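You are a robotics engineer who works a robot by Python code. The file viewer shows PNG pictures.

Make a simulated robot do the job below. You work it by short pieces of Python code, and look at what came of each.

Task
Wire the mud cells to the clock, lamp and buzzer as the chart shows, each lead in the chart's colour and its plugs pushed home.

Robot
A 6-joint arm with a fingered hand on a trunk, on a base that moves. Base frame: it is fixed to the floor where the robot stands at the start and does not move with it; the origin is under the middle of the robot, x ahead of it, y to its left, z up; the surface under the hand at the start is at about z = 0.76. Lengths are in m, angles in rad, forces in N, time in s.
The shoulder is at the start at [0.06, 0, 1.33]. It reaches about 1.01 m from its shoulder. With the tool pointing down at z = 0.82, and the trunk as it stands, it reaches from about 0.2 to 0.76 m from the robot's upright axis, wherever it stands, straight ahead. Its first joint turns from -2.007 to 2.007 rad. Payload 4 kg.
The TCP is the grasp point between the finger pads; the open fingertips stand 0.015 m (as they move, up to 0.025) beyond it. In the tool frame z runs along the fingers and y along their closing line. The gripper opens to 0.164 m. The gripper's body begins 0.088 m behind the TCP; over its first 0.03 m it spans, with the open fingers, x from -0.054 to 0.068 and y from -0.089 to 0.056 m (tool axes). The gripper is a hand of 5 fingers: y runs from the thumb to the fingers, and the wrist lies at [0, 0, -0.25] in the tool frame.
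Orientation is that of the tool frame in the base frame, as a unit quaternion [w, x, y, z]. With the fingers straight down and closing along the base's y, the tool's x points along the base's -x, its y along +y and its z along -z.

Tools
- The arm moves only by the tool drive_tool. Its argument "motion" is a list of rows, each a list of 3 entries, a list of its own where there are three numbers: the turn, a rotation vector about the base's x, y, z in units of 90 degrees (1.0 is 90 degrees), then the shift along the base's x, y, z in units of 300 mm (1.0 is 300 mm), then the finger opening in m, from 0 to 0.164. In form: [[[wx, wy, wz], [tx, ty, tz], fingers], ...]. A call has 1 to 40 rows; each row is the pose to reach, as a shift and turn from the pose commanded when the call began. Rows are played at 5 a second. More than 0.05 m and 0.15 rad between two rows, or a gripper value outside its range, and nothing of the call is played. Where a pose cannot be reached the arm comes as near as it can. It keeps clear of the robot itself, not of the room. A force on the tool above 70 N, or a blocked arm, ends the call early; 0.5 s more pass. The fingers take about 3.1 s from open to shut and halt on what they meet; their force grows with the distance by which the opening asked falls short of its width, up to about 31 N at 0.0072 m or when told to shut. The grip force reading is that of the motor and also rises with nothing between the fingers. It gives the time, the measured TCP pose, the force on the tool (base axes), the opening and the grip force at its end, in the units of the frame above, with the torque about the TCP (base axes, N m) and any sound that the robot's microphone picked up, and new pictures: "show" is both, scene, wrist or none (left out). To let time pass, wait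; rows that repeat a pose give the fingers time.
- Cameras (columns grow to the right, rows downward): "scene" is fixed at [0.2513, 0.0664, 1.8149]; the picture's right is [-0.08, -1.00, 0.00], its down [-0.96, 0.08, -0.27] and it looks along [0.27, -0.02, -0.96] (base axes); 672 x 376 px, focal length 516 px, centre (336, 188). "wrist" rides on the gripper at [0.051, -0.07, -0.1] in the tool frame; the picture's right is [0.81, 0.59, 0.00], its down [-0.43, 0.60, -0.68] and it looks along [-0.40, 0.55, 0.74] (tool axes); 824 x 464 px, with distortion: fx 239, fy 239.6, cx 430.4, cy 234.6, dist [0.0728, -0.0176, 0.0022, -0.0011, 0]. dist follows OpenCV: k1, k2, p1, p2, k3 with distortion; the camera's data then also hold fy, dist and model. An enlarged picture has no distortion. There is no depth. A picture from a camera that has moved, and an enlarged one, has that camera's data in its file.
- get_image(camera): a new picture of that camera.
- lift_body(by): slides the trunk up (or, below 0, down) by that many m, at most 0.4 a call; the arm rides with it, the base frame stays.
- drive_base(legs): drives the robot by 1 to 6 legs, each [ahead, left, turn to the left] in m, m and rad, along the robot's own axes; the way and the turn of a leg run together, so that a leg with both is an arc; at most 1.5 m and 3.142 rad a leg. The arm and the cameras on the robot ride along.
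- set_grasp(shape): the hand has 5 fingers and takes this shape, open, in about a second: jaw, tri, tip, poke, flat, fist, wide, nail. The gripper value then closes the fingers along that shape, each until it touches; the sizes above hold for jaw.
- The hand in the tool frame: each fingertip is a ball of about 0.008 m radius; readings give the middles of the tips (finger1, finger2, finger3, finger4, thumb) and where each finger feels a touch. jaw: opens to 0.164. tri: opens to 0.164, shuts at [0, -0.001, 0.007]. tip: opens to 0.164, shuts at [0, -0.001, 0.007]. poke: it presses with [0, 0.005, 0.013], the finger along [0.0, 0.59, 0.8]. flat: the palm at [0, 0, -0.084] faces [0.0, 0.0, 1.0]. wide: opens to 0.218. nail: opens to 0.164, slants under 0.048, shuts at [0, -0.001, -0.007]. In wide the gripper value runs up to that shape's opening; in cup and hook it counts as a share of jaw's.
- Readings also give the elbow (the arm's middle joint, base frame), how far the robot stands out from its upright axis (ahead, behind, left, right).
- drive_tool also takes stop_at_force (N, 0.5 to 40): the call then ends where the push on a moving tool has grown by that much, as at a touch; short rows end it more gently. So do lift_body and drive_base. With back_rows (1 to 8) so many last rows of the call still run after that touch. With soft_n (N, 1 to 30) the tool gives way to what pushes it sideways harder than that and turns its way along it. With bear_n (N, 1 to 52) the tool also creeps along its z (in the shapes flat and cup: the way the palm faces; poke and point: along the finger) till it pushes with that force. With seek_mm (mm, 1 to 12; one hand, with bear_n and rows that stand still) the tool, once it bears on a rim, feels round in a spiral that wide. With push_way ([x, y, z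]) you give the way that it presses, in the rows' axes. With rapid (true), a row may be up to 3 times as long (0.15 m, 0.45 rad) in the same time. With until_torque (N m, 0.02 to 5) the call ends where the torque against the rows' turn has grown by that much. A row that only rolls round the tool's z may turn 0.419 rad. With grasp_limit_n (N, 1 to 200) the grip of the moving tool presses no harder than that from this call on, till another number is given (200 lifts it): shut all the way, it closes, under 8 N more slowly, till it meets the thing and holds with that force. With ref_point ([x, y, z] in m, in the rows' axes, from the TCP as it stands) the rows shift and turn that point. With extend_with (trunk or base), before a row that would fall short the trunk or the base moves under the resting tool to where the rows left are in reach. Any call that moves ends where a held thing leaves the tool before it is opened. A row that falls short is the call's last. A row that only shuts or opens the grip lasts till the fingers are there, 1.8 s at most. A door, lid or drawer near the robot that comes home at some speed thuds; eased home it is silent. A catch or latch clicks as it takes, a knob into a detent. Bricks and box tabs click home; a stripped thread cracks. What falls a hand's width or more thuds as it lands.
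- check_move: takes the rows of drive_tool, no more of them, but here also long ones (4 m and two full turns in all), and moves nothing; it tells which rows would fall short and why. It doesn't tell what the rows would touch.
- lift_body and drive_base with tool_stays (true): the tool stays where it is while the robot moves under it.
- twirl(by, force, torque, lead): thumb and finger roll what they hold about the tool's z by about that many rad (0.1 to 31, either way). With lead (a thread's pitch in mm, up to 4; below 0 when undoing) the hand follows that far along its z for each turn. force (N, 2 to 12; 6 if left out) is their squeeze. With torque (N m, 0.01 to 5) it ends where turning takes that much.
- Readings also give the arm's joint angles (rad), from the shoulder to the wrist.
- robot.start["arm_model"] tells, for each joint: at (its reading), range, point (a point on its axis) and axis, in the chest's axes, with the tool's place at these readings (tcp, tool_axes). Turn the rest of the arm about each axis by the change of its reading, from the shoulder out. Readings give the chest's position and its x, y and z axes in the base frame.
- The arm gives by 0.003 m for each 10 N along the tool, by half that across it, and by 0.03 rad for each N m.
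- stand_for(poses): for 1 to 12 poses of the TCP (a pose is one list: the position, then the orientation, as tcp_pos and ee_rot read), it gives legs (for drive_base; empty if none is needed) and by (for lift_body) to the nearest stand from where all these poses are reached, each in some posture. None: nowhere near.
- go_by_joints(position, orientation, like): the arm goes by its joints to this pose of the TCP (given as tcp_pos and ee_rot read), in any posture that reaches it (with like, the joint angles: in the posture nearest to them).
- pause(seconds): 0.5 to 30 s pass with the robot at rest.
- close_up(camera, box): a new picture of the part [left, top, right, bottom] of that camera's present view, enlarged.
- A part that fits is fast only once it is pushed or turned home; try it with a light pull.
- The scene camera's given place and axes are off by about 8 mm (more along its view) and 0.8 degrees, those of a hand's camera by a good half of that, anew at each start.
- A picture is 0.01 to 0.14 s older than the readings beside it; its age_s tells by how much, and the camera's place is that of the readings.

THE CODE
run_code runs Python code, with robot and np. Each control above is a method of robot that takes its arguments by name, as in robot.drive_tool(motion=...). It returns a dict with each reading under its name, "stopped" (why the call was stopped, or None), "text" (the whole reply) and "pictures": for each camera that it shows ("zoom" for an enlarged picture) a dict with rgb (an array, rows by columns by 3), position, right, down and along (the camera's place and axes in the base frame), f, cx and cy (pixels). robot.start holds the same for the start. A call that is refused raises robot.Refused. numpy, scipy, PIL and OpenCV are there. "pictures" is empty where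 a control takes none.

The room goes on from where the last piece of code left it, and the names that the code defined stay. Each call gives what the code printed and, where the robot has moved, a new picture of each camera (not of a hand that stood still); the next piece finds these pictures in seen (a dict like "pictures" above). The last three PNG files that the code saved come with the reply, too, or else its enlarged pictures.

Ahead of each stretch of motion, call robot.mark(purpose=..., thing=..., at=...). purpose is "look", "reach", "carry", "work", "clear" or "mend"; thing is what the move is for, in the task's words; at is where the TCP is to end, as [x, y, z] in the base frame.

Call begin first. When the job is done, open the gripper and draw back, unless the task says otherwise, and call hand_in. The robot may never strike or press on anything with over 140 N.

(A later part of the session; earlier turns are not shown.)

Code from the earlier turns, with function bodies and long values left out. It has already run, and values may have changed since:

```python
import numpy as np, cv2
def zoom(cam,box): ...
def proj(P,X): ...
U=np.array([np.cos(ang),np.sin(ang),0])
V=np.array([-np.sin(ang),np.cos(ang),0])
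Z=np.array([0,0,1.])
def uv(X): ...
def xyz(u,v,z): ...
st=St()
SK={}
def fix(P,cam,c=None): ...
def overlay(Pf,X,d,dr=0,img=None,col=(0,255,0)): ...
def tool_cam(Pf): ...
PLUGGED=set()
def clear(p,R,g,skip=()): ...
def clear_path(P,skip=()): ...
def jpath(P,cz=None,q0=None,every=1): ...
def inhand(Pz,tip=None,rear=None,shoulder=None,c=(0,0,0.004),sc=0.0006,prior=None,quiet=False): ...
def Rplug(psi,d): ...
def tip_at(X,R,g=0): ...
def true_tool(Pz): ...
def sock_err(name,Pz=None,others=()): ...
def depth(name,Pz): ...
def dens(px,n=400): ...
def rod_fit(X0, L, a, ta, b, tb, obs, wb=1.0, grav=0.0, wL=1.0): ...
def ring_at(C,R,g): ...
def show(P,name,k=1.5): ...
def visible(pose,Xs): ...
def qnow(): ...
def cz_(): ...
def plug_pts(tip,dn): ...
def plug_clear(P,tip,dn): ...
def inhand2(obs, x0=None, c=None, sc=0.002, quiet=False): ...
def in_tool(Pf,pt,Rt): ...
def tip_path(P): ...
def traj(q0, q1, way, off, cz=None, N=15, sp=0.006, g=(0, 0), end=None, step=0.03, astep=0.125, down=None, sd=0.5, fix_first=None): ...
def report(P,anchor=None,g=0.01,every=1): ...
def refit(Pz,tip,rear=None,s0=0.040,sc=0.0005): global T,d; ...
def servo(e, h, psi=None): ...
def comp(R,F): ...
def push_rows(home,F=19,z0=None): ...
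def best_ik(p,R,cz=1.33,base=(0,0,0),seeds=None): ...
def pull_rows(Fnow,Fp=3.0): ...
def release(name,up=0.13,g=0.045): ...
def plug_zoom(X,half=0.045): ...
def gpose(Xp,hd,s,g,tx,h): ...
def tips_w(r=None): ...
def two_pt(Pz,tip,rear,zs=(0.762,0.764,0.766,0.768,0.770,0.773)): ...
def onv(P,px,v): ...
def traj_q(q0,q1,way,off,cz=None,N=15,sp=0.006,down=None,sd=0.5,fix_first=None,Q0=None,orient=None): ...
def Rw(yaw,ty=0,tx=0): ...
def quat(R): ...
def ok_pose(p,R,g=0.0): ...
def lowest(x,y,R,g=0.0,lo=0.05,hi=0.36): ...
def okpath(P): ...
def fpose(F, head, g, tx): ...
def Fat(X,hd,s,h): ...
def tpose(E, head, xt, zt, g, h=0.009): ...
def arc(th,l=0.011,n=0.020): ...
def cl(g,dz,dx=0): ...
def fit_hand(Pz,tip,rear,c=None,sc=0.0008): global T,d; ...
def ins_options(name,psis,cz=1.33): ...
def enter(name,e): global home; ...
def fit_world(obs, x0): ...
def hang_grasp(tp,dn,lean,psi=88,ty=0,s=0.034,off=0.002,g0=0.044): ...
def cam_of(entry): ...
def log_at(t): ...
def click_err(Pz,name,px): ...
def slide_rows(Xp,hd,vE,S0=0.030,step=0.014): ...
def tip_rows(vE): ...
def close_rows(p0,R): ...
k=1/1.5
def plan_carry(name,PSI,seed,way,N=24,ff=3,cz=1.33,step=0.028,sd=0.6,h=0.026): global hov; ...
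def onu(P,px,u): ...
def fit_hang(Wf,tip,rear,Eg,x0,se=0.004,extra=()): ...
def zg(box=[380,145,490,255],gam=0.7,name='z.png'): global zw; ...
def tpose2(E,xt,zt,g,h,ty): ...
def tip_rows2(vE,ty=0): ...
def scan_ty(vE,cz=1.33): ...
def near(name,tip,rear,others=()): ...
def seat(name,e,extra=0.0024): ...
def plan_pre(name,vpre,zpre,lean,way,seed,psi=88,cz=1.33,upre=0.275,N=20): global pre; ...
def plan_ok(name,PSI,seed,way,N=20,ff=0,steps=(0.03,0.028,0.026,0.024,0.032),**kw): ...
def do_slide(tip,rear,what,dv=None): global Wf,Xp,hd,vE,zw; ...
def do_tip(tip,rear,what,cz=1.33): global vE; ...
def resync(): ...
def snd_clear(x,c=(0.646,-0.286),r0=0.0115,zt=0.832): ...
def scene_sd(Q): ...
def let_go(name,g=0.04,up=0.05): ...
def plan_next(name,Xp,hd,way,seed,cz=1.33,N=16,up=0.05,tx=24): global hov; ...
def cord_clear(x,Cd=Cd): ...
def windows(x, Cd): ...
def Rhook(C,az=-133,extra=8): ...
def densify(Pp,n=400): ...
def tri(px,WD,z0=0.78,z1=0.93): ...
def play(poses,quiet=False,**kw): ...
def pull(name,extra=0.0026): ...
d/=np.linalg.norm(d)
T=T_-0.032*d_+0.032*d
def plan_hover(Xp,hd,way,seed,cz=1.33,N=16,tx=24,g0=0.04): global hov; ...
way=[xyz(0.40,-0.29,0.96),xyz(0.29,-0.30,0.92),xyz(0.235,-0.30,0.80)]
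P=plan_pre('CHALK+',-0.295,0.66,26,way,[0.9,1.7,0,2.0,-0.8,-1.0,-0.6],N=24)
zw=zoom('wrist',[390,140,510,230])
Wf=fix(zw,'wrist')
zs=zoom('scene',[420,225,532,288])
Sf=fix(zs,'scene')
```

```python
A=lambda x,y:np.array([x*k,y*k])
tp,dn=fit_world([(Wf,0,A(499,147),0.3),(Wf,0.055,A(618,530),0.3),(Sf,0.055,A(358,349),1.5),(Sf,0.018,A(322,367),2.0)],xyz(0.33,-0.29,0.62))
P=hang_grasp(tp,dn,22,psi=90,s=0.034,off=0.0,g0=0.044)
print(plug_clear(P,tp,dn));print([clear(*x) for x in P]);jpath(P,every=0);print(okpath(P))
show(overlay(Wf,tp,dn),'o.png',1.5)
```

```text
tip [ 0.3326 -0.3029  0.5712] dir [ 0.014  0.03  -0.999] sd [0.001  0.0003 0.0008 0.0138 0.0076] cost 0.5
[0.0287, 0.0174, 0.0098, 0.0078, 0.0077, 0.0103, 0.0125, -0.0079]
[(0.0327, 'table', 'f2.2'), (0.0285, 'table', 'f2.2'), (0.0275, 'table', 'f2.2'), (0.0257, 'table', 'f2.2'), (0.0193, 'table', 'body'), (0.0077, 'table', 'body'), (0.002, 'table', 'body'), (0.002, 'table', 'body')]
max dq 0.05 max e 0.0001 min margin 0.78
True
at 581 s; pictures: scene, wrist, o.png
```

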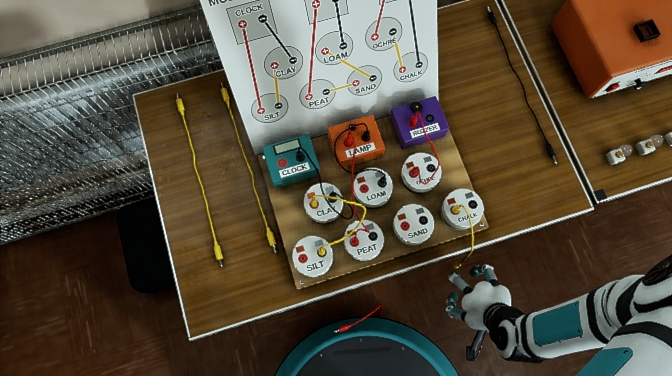

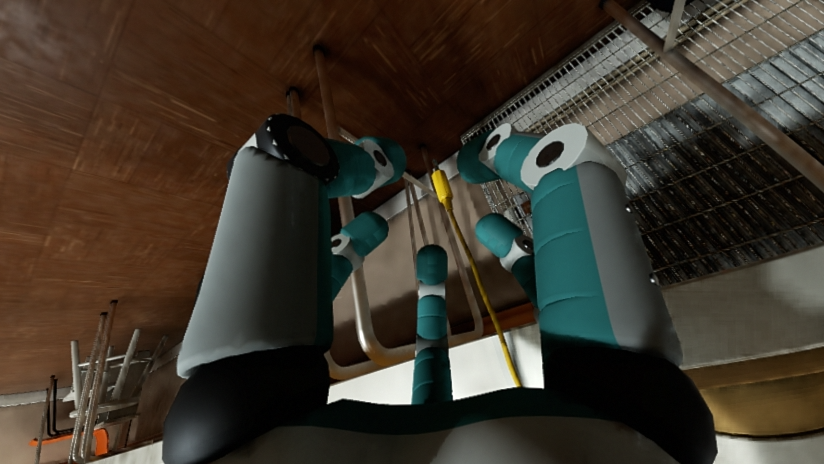

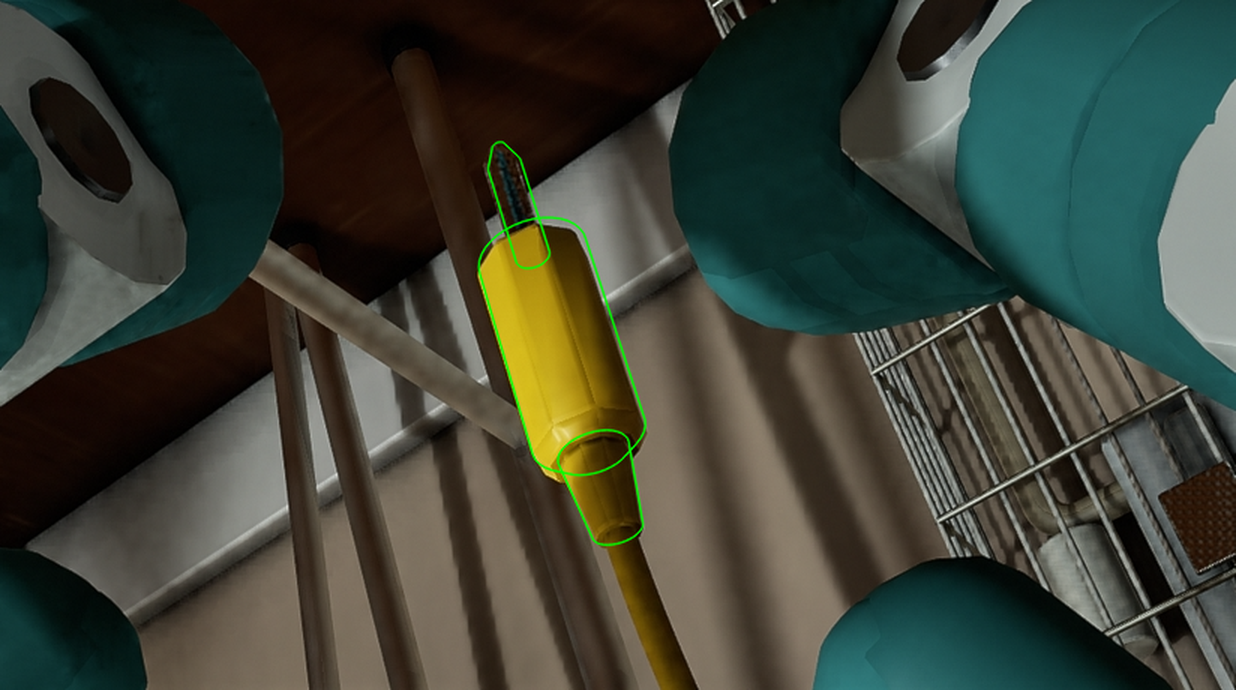

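```python
P=hang_grasp(tp,dn,25,psi=90,s=0.034,off=0.0,g0=0.044)
print(plug_clear(P,tp,dn));print([clear(*x)[0] for x in P]);assert okpath(P)
robot.mark(purpose='reach',thing='yellow lead, hanging second plug',at=[float(a) for a in P[-1][0]])
r=play(P[:-1]);Pc=P[-1]
zw=zoom('wrist',[370,130,510,260]);Wf=fix(zw,'wrist');show(overlay(Wf,tp,dn),'o.png',1.5)
```

```text
[0.0289, 0.0181, 0.0104, 0.0081, 0.008, 0.0101, 0.0119, -0.0082]
[0.0334, 0.0302, 0.0298, 0.0288, 0.0252, 0.0137, 0.0079, 0.0079]
t 583.2 uvz [ 0.3284 -0.3042  0.6095] err mm [-1.1 -0.5 -1.1] deg [ 0.22 -0.46 -0.19] F [-0.5, 0.7, -0.5] T [-0.01, -0.03, 0.03] gap 0.0437 grip 0.0 stopped None
  q [0.834, 1.709, 0.0, 1.557, -0.866, -0.515, -0.216] chest [0.0008, -0.0007, 1.329]
   fingertips: [[0.0278, -0.0094, 0.006], [0.0166, 0.0235, 0.0059], [-0.0168, 0.0237, 0.0071], [-0.0278, -0.0084, 0.0074], [-0.0002, -0.0303, 0.0059]]
   joints allow a turn about the tool's z of: [3.142, -2.793]
at 583 s; pictures: scene, wrist, o.png
```

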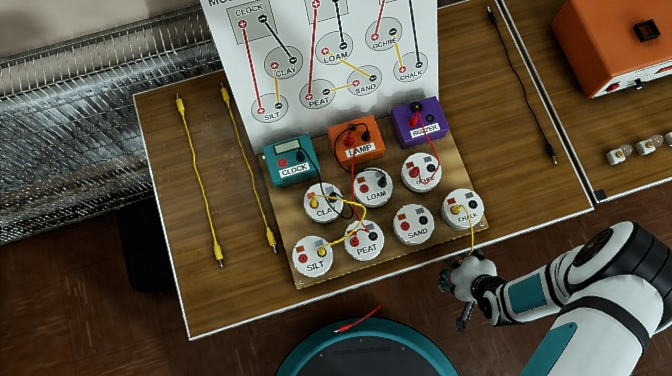

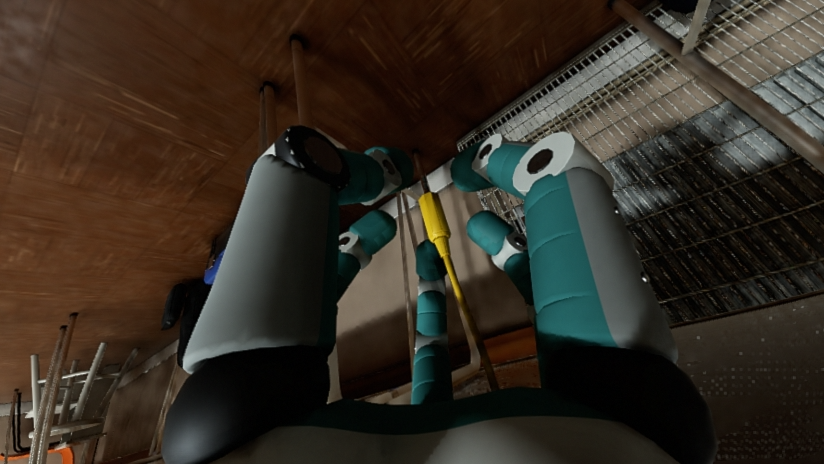

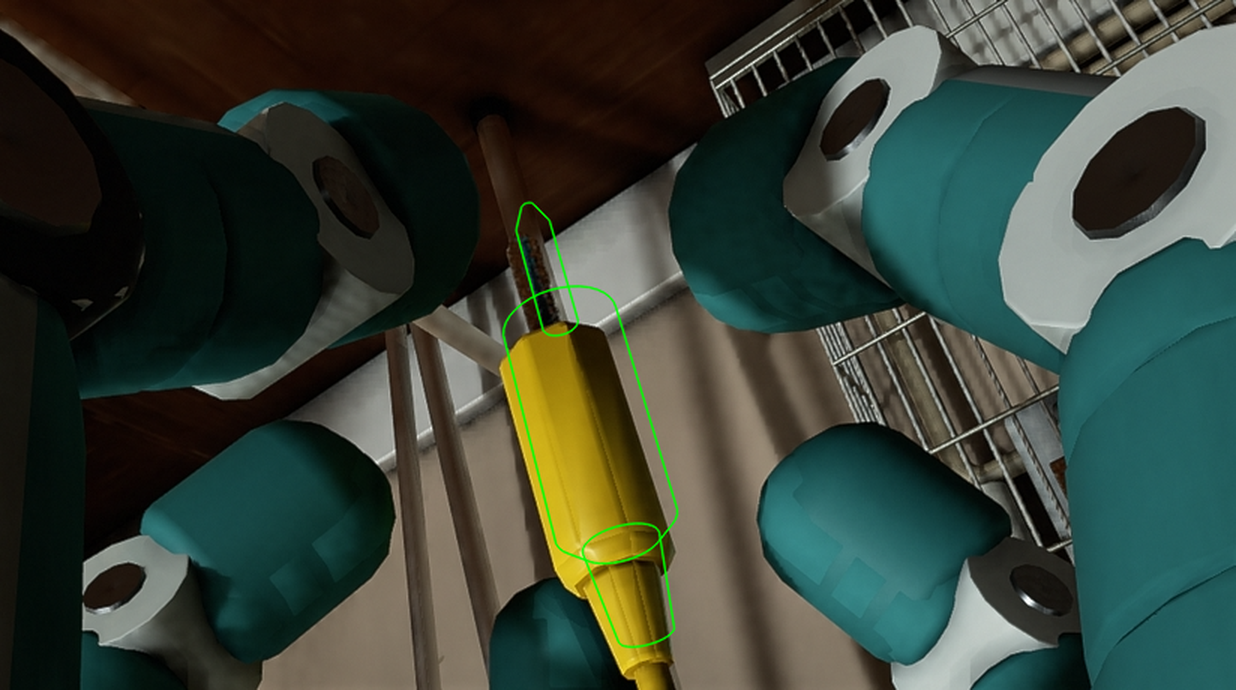

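```python
tp2,dn2=fit_world([(Wf,0,A(520,236),0.5),(Wf,0.055,A(645,663),0.3)],tp)
pt,Rt=true_tool(zw);print('cmd-pic',uv(st.p-pt)*1e3)
print('ring now',uv(st.p+st.R@np.array([0,0,0.005])),'plug s=.034',uv(tp2-0.034*dn2))
show(overlay(Wf,tp2,dn2),'o.png',1.5)
```

```text
tip [ 0.3335 -0.3053  0.5733] dir [ 0.007  0.016 -1.   ] sd [0.0853 0.016  0.0719 1.9605 0.3958] cost 0.0
cmd-pic [1.8295 1.7352 0.5645]
ring now [ 0.3317 -0.3039  0.6061] plug s=.034 [ 0.3332 -0.3059  0.6072]
at 583 s; pictures: o.png
```

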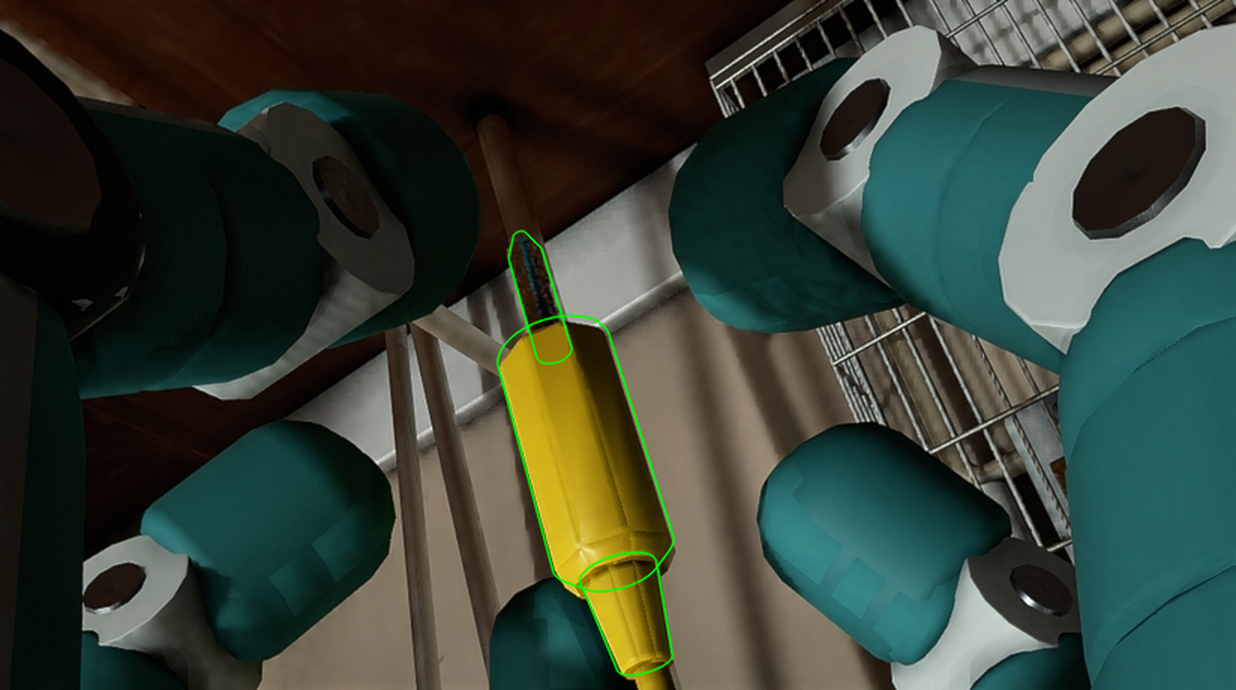

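```python
p=st.p+0.002*U+0.0035*Z;R=st.R.copy()
P=[(p,R,0.034),(p,R,0.0)];print(clear(*P[0]))
r=play(P,grasp_limit_n=15);zg(gam=0.7)
```

```text
(0.0053, 'table', 'body')
t 585.3 uvz [ 0.3301 -0.3043  0.6134] err mm [-1.3 -0.7 -0.7] deg [ 0.22 -0.46 -0.19] F [-0.2, -0.2, -0.7] T [0.0, 0.01, -0.03] gap 0.0076 grip 15.0 stopped None
  q [0.831, 1.698, 0.0, 1.567, -0.86, -0.515, -0.218] chest [0.0008, -0.0007, 1.329]
   fingertips: [[0.0092, -0.003, 0.0068], [0.0068, 0.0099, 0.0065], [-0.0074, 0.0107, 0.0066], [-0.0116, -0.0032, 0.0063], [-0.0001, -0.0111, 0.0055]]
   touch: [[0.0054, -0.001, 0.0067], [0.0043, 0.0062, 0.0051], [-0.0046, 0.0062, 0.0052], [-0.0058, -0.002, 0.0063], [-0.0004, -0.0062, 0.0067]]
   joints allow a turn about the tool's z of: [3.142, -2.793]
at 585 s; pictures: scene, wrist, z.png
```

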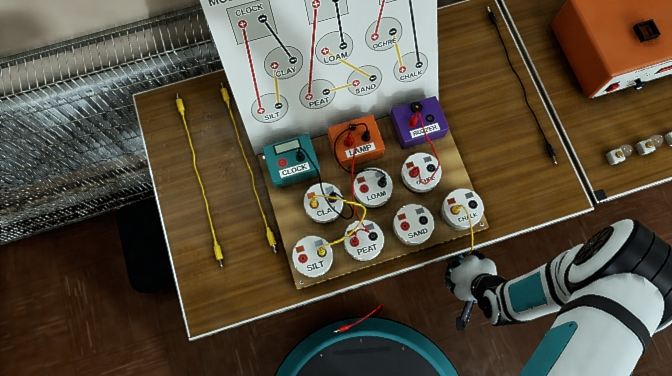

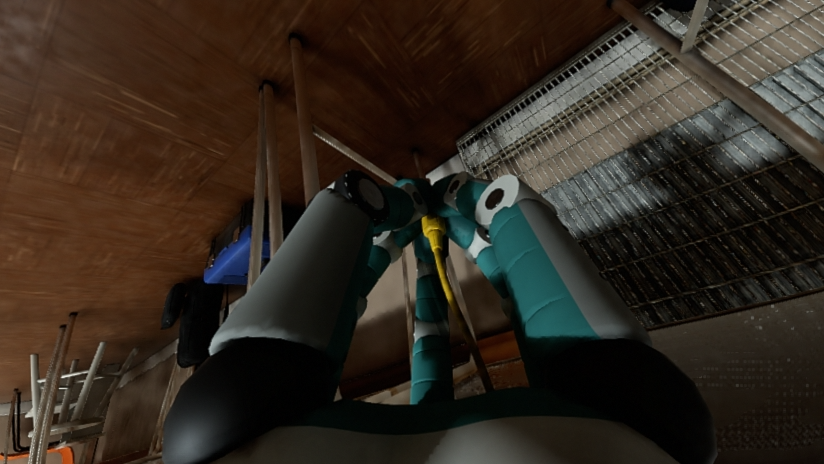

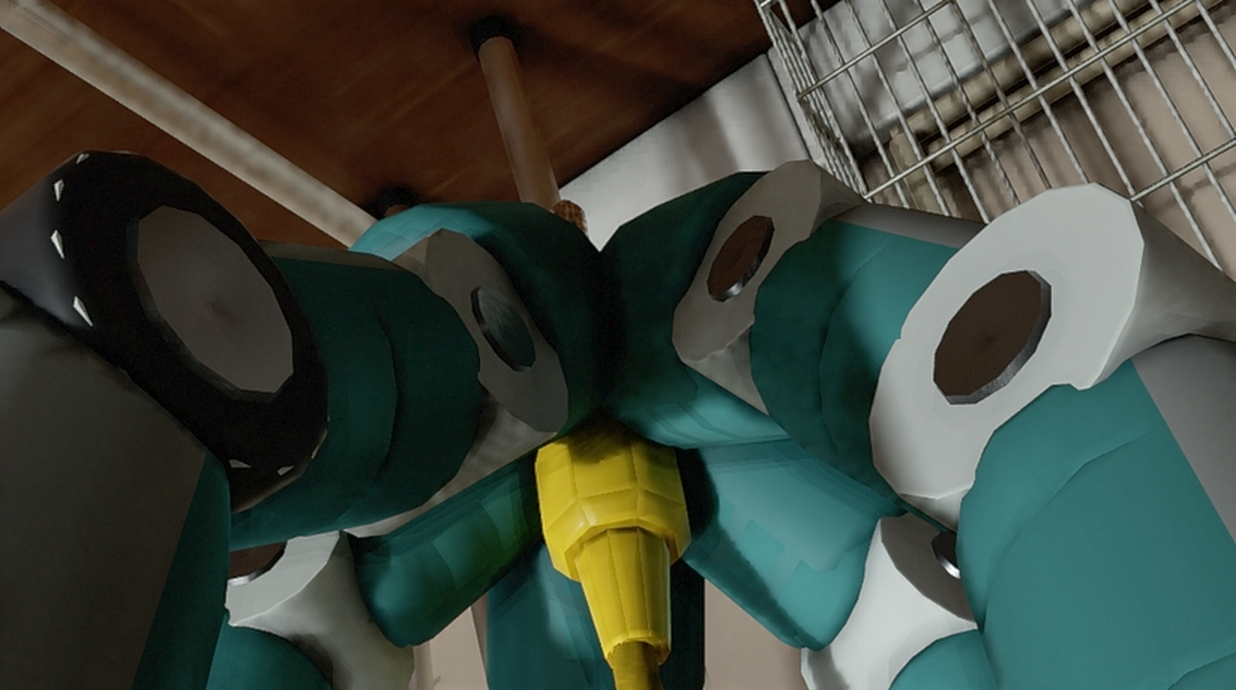

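```python
fit_hand(zw,(566*k,203*k),(637*k,655*k))
print(PLUGGED)
ins_options('OCHRE-',(-120,-108,-100,-50,-42,-36,-30,-20,36))
```

```text
T [ 0.001  -0.0062  0.038 ] d [ 0.024 -0.218  0.976] tilt 12.6 sd [0.0003 0.0004 0.0008 0.0083 0.0114] cost 0.3
 s of fingers [0.0309, 0.0341, 0.0345, 0.0318, 0.0306] world dir [ 0.22  0.02 -0.97]
{'CLAY-', 'CLOCK-', 'BUZZER+', 'CLAY+', 'LAMP-', 'PEAT+', 'LAMP+', 'CHALK+', 'LOAM-', 'SILT-', 'OCHRE+'}
-120 (0.0008, 'plugOCHRE+', 'f3.1') []
-108 (0.005, 'plugOCHRE+', 'f3.1') [[0.27, 1.22, 0.0, 1.39, -0.02, 0.75, 2.98]]
-100 (0.0071, 'plugOCHRE+', 'f4.1') [[0.26, 1.22, 0.0, 1.4, -0.06, 0.74, 2.89]]
-50 (-0.0077, 'plugOCHRE+', 'f4.1') [[0.19, 1.17, 0.0, 1.51, -0.33, 0.6, 2.32], [0.19, 1.17, 0.0, 1.51, 2.81, -0.6, -0.82]]
-42 (-0.0024, 'plugOCHRE+', 'f4.1') [[0.18, 1.16, 0.0, 1.54, -0.38, 0.57, 2.23], [0.18, 1.16, 0.0, 1.54, 2.76, -0.57, -0.91]]
-36 (0.0014, 'plugOCHRE+', 'f4.1') [[0.18, 1.15, 0.0, 1.56, -0.41, 0.54, 2.17], [0.18, 1.15, 0.0, 1.56, 2.73, -0.54, -0.98]]
-30 (0.0027, 'plugOCHRE+', 'f5.1') [[0.17, 1.15, 0.0, 1.58, -0.45, 0.51, 2.1], [0.17, 1.14, 0.0, 1.58, 2.69, -0.51, -1.04], [0.17, 1.15, 0.0, 1.58, 2.69, -0.51, -1.04]]
-20 (-0.003, 'plugOCHRE+', 'f5.1') [[0.17, 1.13, 0.0, 1.62, -0.52, 0.46, 2.0], [0.17, 1.13, 0.0, 1.62, 2.62, -0.46, -1.14]]
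36 (0.002, 'plugOCHRE+', 'f1.1') [[0.22, 1.08, 0.0, 1.79, -0.91, 0.16, 1.39], [0.22, 1.08, 0.0, 1.79, 2.23, -0.16, -1.75]]
at 585 s; pictures: none, as the robot has not moved
```

```python
zs=zoom('scene',[370,90,520,240]);Sf=fix(zs,'scene');show(zs['rgb'],'s.png',1.5)
print(proj(Sf,SK['OCHRE-'])/k,proj(Sf,SK['OCHRE-']+0.05*Z)/k,proj(Sf,SK['OCHRE-']+0.1*Z)/k)
```

```text
[451.4251 293.791 ] [468.666  263.2245] [487.6684 229.5352]
at 588 s; pictures: s.png
```

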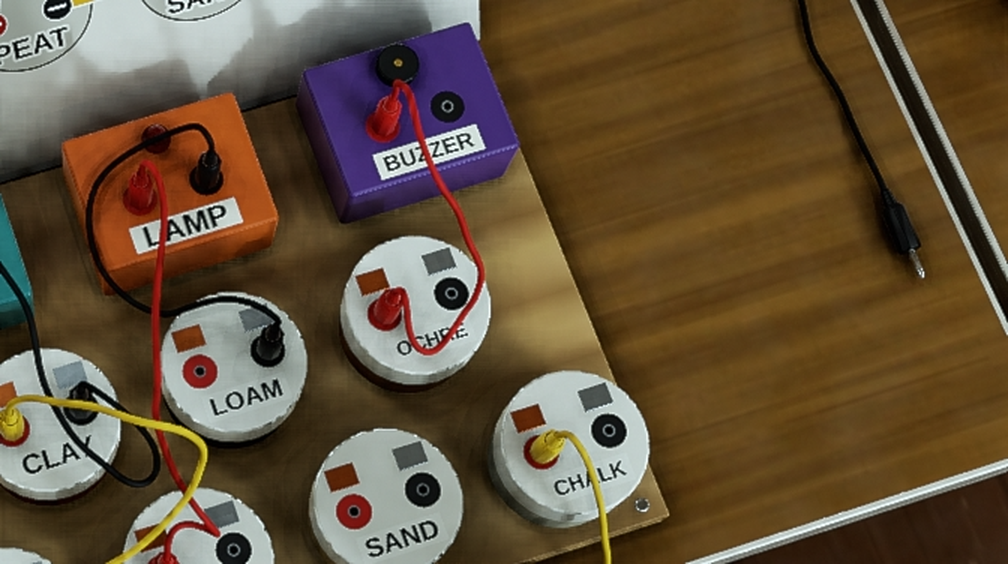

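```python
PSI=-103
way=[xyz(0.295,-0.300,0.60),xyz(0.272,-0.285,0.72),xyz(0.285,-0.26,0.84),xyz(0.35,-0.25,0.925),xyz(0.43,-0.27,0.95),xyz(0.495,-0.315,0.925),xyz(0.516,-0.312,0.875)]
P=plan_ok('OCHRE-',PSI,[0.26,1.15,0,1.45,-0.05,0.76,2.9],way,N=30,ff=2,h=0.028)
print(len(P));jpath(P,every=4);cp=clear_path(P)
An=SK['CHALK+']+0.037*Z
for i,x in enumerate(P):
    rear=x[0]+x[1]@(T-0.055*d);a=uv(An-rear)
    print(i,uv(x[0]+x[1]@T).round(3),'tilt %.0f'%np.degrees(np.arccos(-(x[1]@d)[2])),'win %.0f'%np.degrees(np.arctan2(x[1][:,1]@V,x[1][:,1]@U)),'anchor %.0f dist %.3f'%(np.degrees(np.arctan2(a[1],a[0])),np.linalg.norm(a)),cp[i][:3])
```

```text
end q [ 0.26  1.11  0.    1.47 -0.05  0.78  2.92]
36
0 [ 0.86  1.68  1.6  -0.86 -0.51 -0.24] dq 0.03 e 0.0000 margin 0.90 elbow [ 0.22 -0.32  1.25] wrist [ 0.21 -0.3   0.85]
4 [ 0.91  1.38  1.94 -0.89 -0.39 -0.2 ] dq 0.09 e 0.0000 margin 0.63 elbow [ 0.21 -0.33  1.36] wrist [ 0.2  -0.31  0.95]
8 [ 0.74  1.01  2.21 -0.81 -0.19  0.16] dq 0.11 e 0.0001 margin 0.36 elbow [ 0.24 -0.28  1.48] wrist [ 0.24 -0.28  1.08]
12 [ 0.49  0.69  2.35 -0.67  0.05  0.71] dq 0.22 e 0.0000 margin 0.22 elbow [ 0.25 -0.18  1.58] wrist [ 0.31 -0.23  1.18]
16 [ 0.35  0.59  2.28 -0.56  0.22  1.19] dq 0.11 e 0.0000 margin 0.29 elbow [ 0.25 -0.14  1.6 ] wrist [ 0.37 -0.22  1.22]
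20 [ 0.29  0.63  2.11 -0.46  0.35  1.6 ] dq 0.10 e 0.0000 margin 0.46 elbow [ 0.27 -0.13  1.59] wrist [ 0.43 -0.23  1.23]
24 [ 0.3   0.75  1.91 -0.37  0.44  1.96] dq 0.09 e 0.0000 margin 0.65 elbow [ 0.29 -0.15  1.56] wrist [ 0.48 -0.26  1.22]
28 [ 0.3   0.9   1.72 -0.26  0.54  2.32] dq 0.09 e 0.0000 margin 0.68 elbow [ 0.32 -0.17  1.52] wrist [ 0.52 -0.29  1.19]
32 [ 0.29  1.04  1.55 -0.14  0.67  2.68] dq 0.09 e 0.0000 margin 0.32 elbow [ 0.34 -0.17  1.47] wrist [ 0.55 -0.3   1.15]
35 [ 0.26  1.11  1.47 -0.05  0.78  2.92] dq 0.05 e 0.0002 margin 0.08 elbow [ 0.35 -0.17  1.45] wrist [ 0.57 -0.29  1.13]
max dq 0.22 max e 0.0002 min margin 0.08
min clearance (0.0184, 'table', 'body', 0) of 36 rows
0 [ 0.328 -0.302  0.581] tilt 12 win -1 anchor 11 dist 0.249 (0.0184, 'table', 'body')
1 [ 0.301 -0.299  0.595] tilt 11 win -1 anchor 8 dist 0.248 (0.0391, 'table', 'f2.2')
2 [ 0.287 -0.295  0.62 ] tilt 9 win -2 anchor 6 dist 0.234 (0.0397, 'table', 'f2.2')
3 [ 0.279 -0.292  0.649] tilt 8 win -3 anchor 5 dist 0.216 (0.0415, 'table', 'f2.2')
4 [ 0.275 -0.288  0.678] tilt 7 win -5 anchor 4 dist 0.198 (0.0424, 'table', 'f2.2')
5 [ 0.273 -0.285  0.707] tilt 7 win -7 anchor 3 dist 0.180 (0.0483, 'table', 'f2.1')
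6 [ 0.274 -0.281  0.736] tilt 7 win -10 anchor 2 dist 0.164 (0.055, 'table', 'f2.0')
7 [ 0.276 -0.276  0.764] tilt 7 win -14 anchor -0 dist 0.150 (0.0634, 'table', 'f2.0')
8 [ 0.279 -0.27   0.793] tilt 8 win -19 anchor -3 dist 0.140 (0.0771, 'CHALK', 'f2.1')
9 [ 0.283 -0.263  0.821] tilt 9 win -24 anchor -5 dist 0.136 (0.0851, 'CHALK', 'f2.0')
10 [ 0.288 -0.257  0.846] tilt 10 win -31 anchor -8 dist 0.136 (0.0943, 'CHALK', 'f2.0')
11 [ 0.299 -0.252  0.87 ] tilt 10 win -37 anchor -12 dist 0.136 (0.102, 'plugCHALK+', 'f2.1')
12 [ 0.316 -0.249  0.892] tilt 9 win -43 anchor -16 dist 0.136 (0.1021, 'plugCHALK+', 'f2.0')
13 [ 0.331 -0.247  0.909] tilt 8 win -50 anchor -20 dist 0.138 (0.1017, 'plugCHALK+', 'f2.0')
14 [ 0.347 -0.249  0.921] tilt 7 win -56 anchor -23 dist 0.140 (0.1008, 'plugCHALK+', 'f2.0')
15 [ 0.361 -0.251  0.93 ] tilt 6 win -63 anchor -25 dist 0.141 (0.1006, 'plugCHALK+', 'f2.0')
16 [ 0.376 -0.255  0.937] tilt 5 win -70 anchor -29 dist 0.142 (0.1006, 'plugCHALK+', 'f2.0')
17 [ 0.392 -0.259  0.943] tilt 4 win -77 anchor -35 dist 0.143 (0.102, 'plugCHALK+', 'f2.0')
18 [ 0.408 -0.263  0.947] tilt 3 win -83 anchor -49 dist 0.144 (0.1033, 'plugCHALK+', 'f1.0')
19 [ 0.423 -0.267  0.949] tilt 3 win -90 anchor -86 dist 0.145 (0.1044, 'plugCHALK+', 'f5.0')
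20 [ 0.436 -0.272  0.949] tilt 4 win -97 anchor -143 dist 0.145 (0.1042, 'plugCHALK+', 'f4.0')
21 [ 0.448 -0.279  0.947] tilt 4 win -104 anchor -175 dist 0.145 (0.1029, 'plugCHALK+', 'f4.0')
22 [ 0.459 -0.287  0.945] tilt 5 win -111 anchor 171 dist 0.144 (0.102, 'plugCHALK+', 'f4.0')
23 [ 0.47  -0.296  0.941] tilt 6 win -117 anchor 162 dist 0.144 (0.1015, 'plugCHALK+', 'f4.0')
24 [ 0.479 -0.304  0.937] tilt 7 win -124 anchor 157 dist 0.143 (0.1015, 'plugCHALK+', 'f4.0')
25 [ 0.488 -0.31   0.931] tilt 7 win -131 anchor 155 dist 0.142 (0.1014, 'plugCHALK+', 'f4.0')
26 [ 0.496 -0.314  0.924] tilt 8 win -138 anchor 155 dist 0.140 (0.1005, 'plugCHALK+', 'f4.0')
27 [ 0.502 -0.316  0.915] tilt 8 win -144 anchor 156 dist 0.136 (0.0979, 'plugCHALK+', 'f3.0')
28 [ 0.508 -0.316  0.903] tilt 8 win -151 anchor 158 dist 0.130 (0.0909, 'plugOCHRE+', 'f4.0')
29 [ 0.512 -0.315  0.892] tilt 7 win -157 anchor 160 dist 0.124 (0.081, 'plugOCHRE+', 'f4.0')
30 [ 0.515 -0.313  0.881] tilt 7 win -164 anchor 162 dist 0.119 (0.0718, 'plugOCHRE+', 'f4.0')
31 [ 0.516 -0.309  0.872] tilt 6 win -171 anchor 165 dist 0.114 (0.0629, 'plugOCHRE+', 'f4.0')
32 [ 0.518 -0.301  0.864] tilt 5 win -177 anchor 170 dist 0.110 (0.053, 'plugOCHRE+', 'f4.0')
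33 [ 0.518 -0.29   0.858] tilt 3 win 177 anchor 176 dist 0.108 (0.0421, 'plugOCHRE+', 'f4.0')
34 [ 0.518 -0.277  0.852] tilt 1 win 170 anchor -176 dist 0.107 (0.0291, 'plugOCHRE+', 'f4.0')
35 [ 0.518 -0.269  0.85 ] tilt 0 win 167 anchor -172 dist 0.107 (0.0218, 'plugOCHRE+', 'f4.0')
at 588 s; pictures: scene, wrist
```

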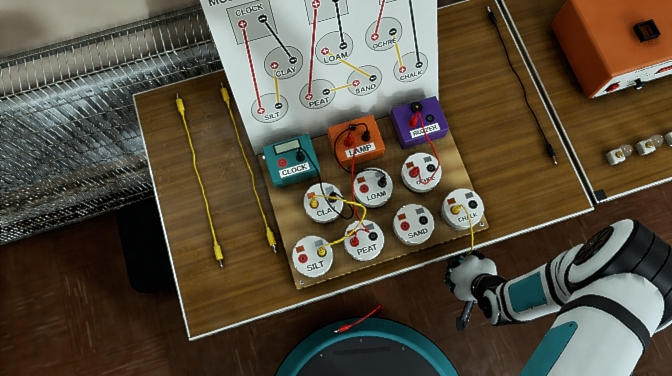

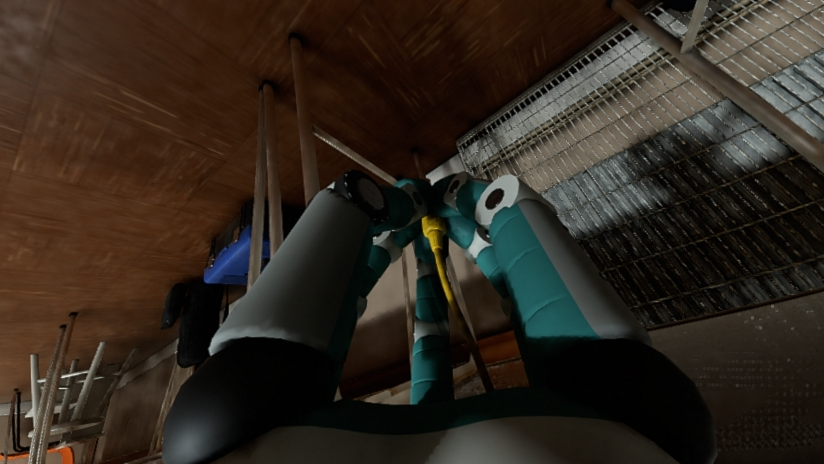

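```python
robot.mark(purpose='carry',thing='yellow lead, second plug to OCHRE -',at=[float(a) for a in P[-1][0]])
r=play(P);zg([380,145,490,255],gam=0.9)
```

```text
t 595.3 uvz [ 0.5201 -0.2697  0.8887] err mm [ 0.2 -0.7  0.3] deg [0.11 0.1  0.12] F [0.8, 0.1, -0.4] T [0.01, 0.02, 0.0] gap 0.0081 grip 15.0 stopped None
  q [0.265, 1.098, 0.0, 1.485, -0.047, 0.777, 2.911] chest [0.003, -0.0002, 1.3281]
   fingertips: [[0.0101, -0.0027, 0.0054], [0.0068, 0.0088, 0.0063], [-0.0074, 0.0107, 0.0066], [-0.0111, -0.0032, 0.0061], [-0.0001, -0.0111, 0.0055]]
   touch: [[0.0052, -0.0014, 0.007], [0.0046, 0.0056, 0.0055], [-0.0048, 0.0057, 0.0054], [-0.0052, -0.0018, 0.0073], [-0.0011, -0.0064, 0.0066]]
   joints allow a turn about the tool's z of: [0.0, -5.934]
at 595 s; pictures: scene, wrist, z.png
```

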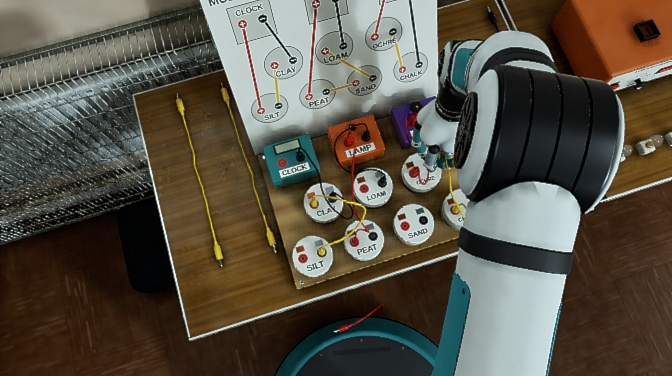

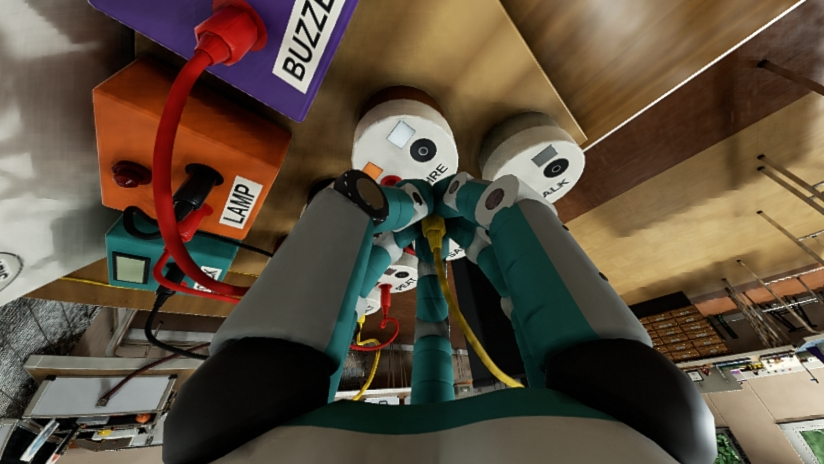

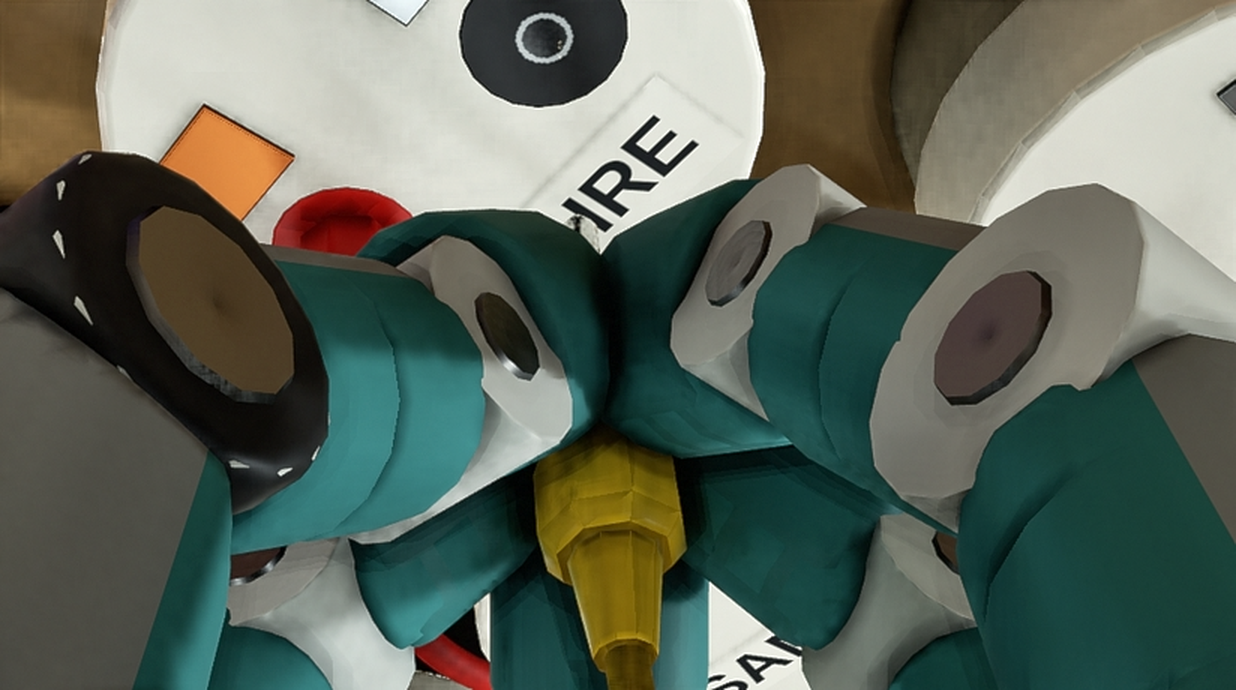

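```python
near('OCHRE-',(578,217),(625,657),[])
```

```text
T [ 0.0013 -0.0044  0.0374] d [ 0.032 -0.162  0.986] tilt 9.5 sd [0.0003 0.0004 0.0008 0.0083 0.0108] cost 0.3
 s of fingers [0.0316, 0.0327, 0.0332, 0.0315, 0.0305] world dir [-0.06  0.01 -1.  ]
OCHRE- d(uv) mm [-0.7  0.4] R 9.43 q 1.0 | 
tip - socket mm [-2.42  0.67 27.68] seen dir [-0.0573 -0.0058 -0.9983]
(0.0142, 'plugOCHRE+', 'f4.0')
t 596.2 uvz [ 0.5203 -0.2694  0.8648] err mm [-0.   0.6 -1.1] deg [0.1  0.27 0.21] F [0.4, 1.1, -1.0] T [-0.01, 0.0, -0.03] gap 0.0081 grip 15.7 stopped None
  q [0.276, 1.126, 0.0, 1.503, -0.021, 0.681, 2.882] chest [0.003, -0.0003, 1.3281]
   fingertips: [[0.0101, -0.0027, 0.0054], [0.0068, 0.0088, 0.0063], [-0.0074, 0.0107, 0.0066], [-0.0111, -0.0032, 0.0061], [-0.0001, -0.0111, 0.0055]]
   touch: [[0.0053, -0.0009, 0.0073], [0.0045, 0.0056, 0.0044], [-0.0052, 0.0064, 0.0051], [-0.006, -0.0021, 0.0066], [-0.0009, -0.006, 0.0072]]
   joints allow a turn about the tool's z of: [0.0, -5.76]
at 596 s; pictures: scene, wrist, z.png
```

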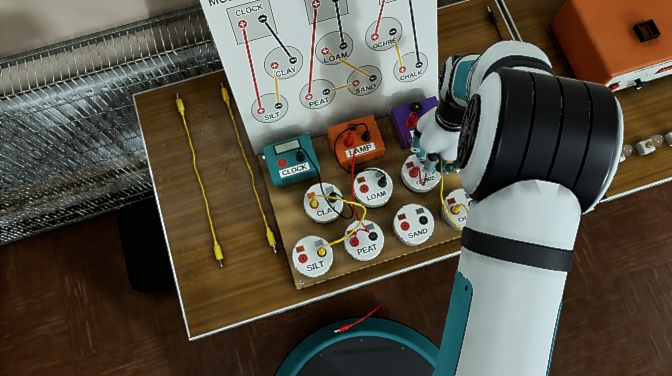

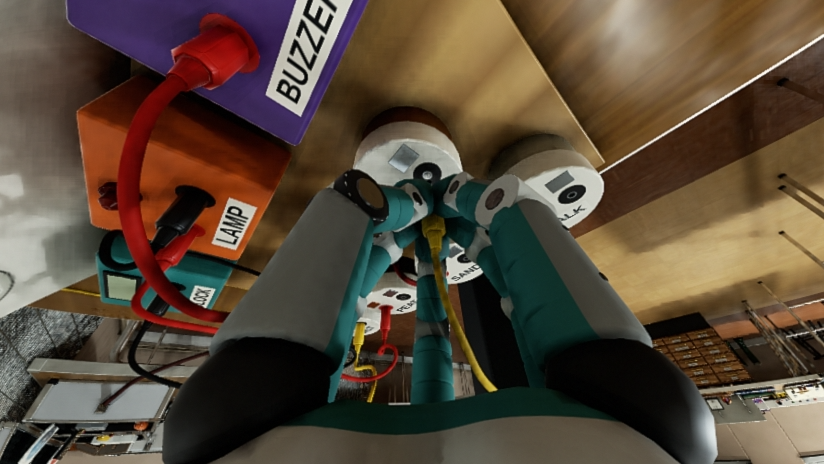

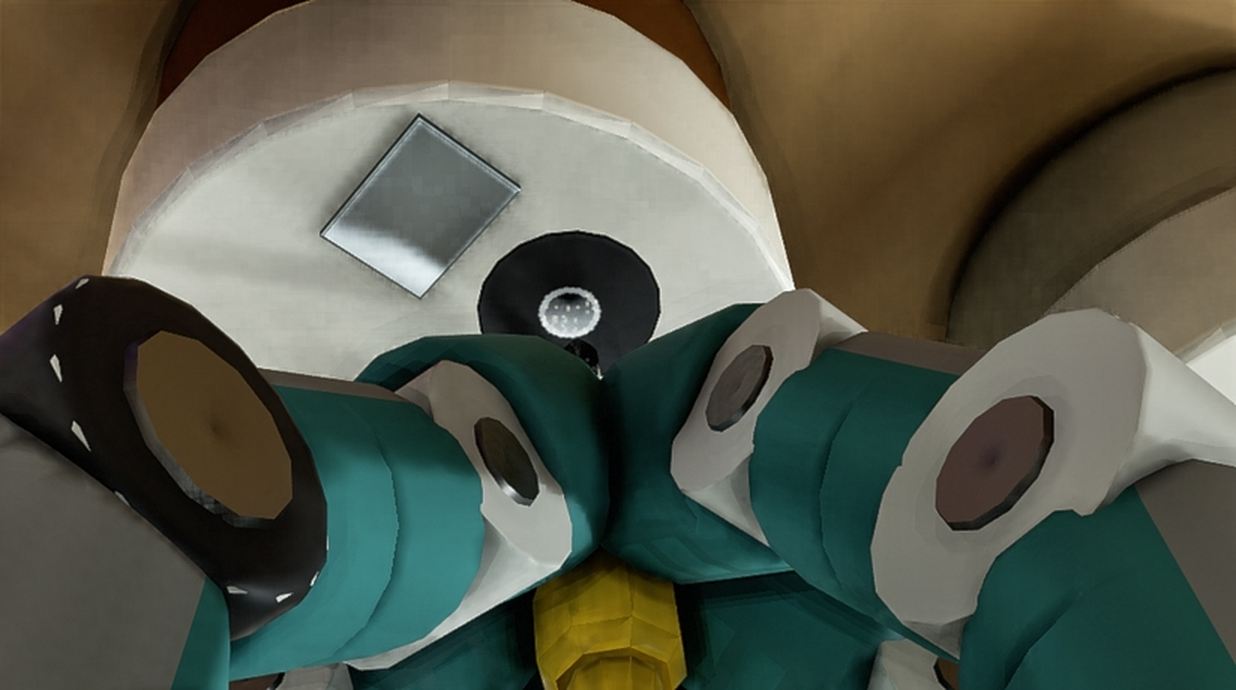

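```python
print('pred',proj(tool_cam(zw),T)/k)
refit(zw,(578*k,341*k),s0=0.033)
e=click_err(zw,'OCHRE-',(569.5*k,312.5*k))
x=servo(e,-0.018);print(clear(x[0],x[1],0.006,skip=('OCHRE',)),clear(x[0],x[1],0.022,skip=('OCHRE',)))
if np.hypot(*e[:2])<0.003:
    ok=seat('OCHRE-',e,0.0022);print(ok)
zg([340,90,560,300],gam=0.9)
```

```text
pred [577.6481 341.3926]
T [ 0.0013 -0.0045  0.0374] d [ 0.034 -0.162  0.986] tilt 9.5 moved mm [ 0.1 -0.  -0. ] cost 0.0
tip - socket mm [-0.49 -0.35  4.42] socket vs map [-0.   0.9  0. ]
(0.0081, 'plugOCHRE+', 'f3.1') (0.0075, 'plugOCHRE+', 'f3.0')
t 598.4 uvz [ 0.5203 -0.2698  0.8501] err mm [-0.4 -0.1 -0. ] deg [0.02 0.19 0.21] F [-0.6, -0.2, 0.0] T [-0.01, -0.02, 0.02] gap 0.0081 grip 15.4 stopped stopped in row 7: the force on the tool changed by as much as was asked; the commanded pose now lies on the row's line, as far along as the tool got
  q [0.276, 1.164, 0.0, 1.475, -0.023, 0.67, 2.883] chest [0.0029, -0.0003, 1.328]
   fingertips: [[0.0101, -0.0027, 0.0054], [0.0068, 0.0088, 0.0063], [-0.0074, 0.0107, 0.0066], [-0.0108, -0.0034, 0.0063], [-0.0001, -0.0111, 0.0055]]
   touch: [[0.0052, -0.0016, 0.0073], [0.0044, 0.0068, 0.0049], [-0.0053, 0.006, 0.0048], [-0.0059, -0.0017, 0.0065], [-0.0012, -0.0062, 0.0074]]
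   joints allow a turn about the tool's z of: [0.0, -5.76]
   stopped in row 7: the force on the tool changed by as much as was asked; the commanded pose now lies on the row's line, as far along as the tool got
left to home mm 6.6
t 599.8 uvz [ 0.5206 -0.2689  0.8416] err mm [0.2 0.8 3.7] deg [0.01 0.36 0.14] F [-2.1, -0.9, 13.2] T [0.02, 0.07, 0.01] gap 0.0089 grip 22.2 stopped None
  q [0.276, 1.187, 0.0, 1.454, -0.023, 0.67, 2.883] chest [0.0008, 0.0001, 1.3291]
   fingertips: [[0.0094, -0.0027, 0.0062], [0.0068, 0.0088, 0.0063], [-0.0074, 0.0107, 0.0066], [-0.0103, -0.0024, 0.0061], [-0.0005, -0.0098, 0.0047]]
   touch: [[0.0057, -0.0011, 0.0063], [0.0042, 0.0076, 0.0044], [-0.0049, 0.0061, 0.0045], [-0.0064, -0.0009, 0.006], [-0.0008, -0.0057, 0.0065]]
   joints allow a turn about the tool's z of: [0.0, -5.76]
   heard: snap
snap True
tip - socket (model) mm [  0.3  -0.2 -18.2]
pull force [0.2, -0.8, -3.2]
tip - socket (model) mm [  0.1  -0.1 -17.7]
True
at 601 s; pictures: scene, wrist, z.png
```

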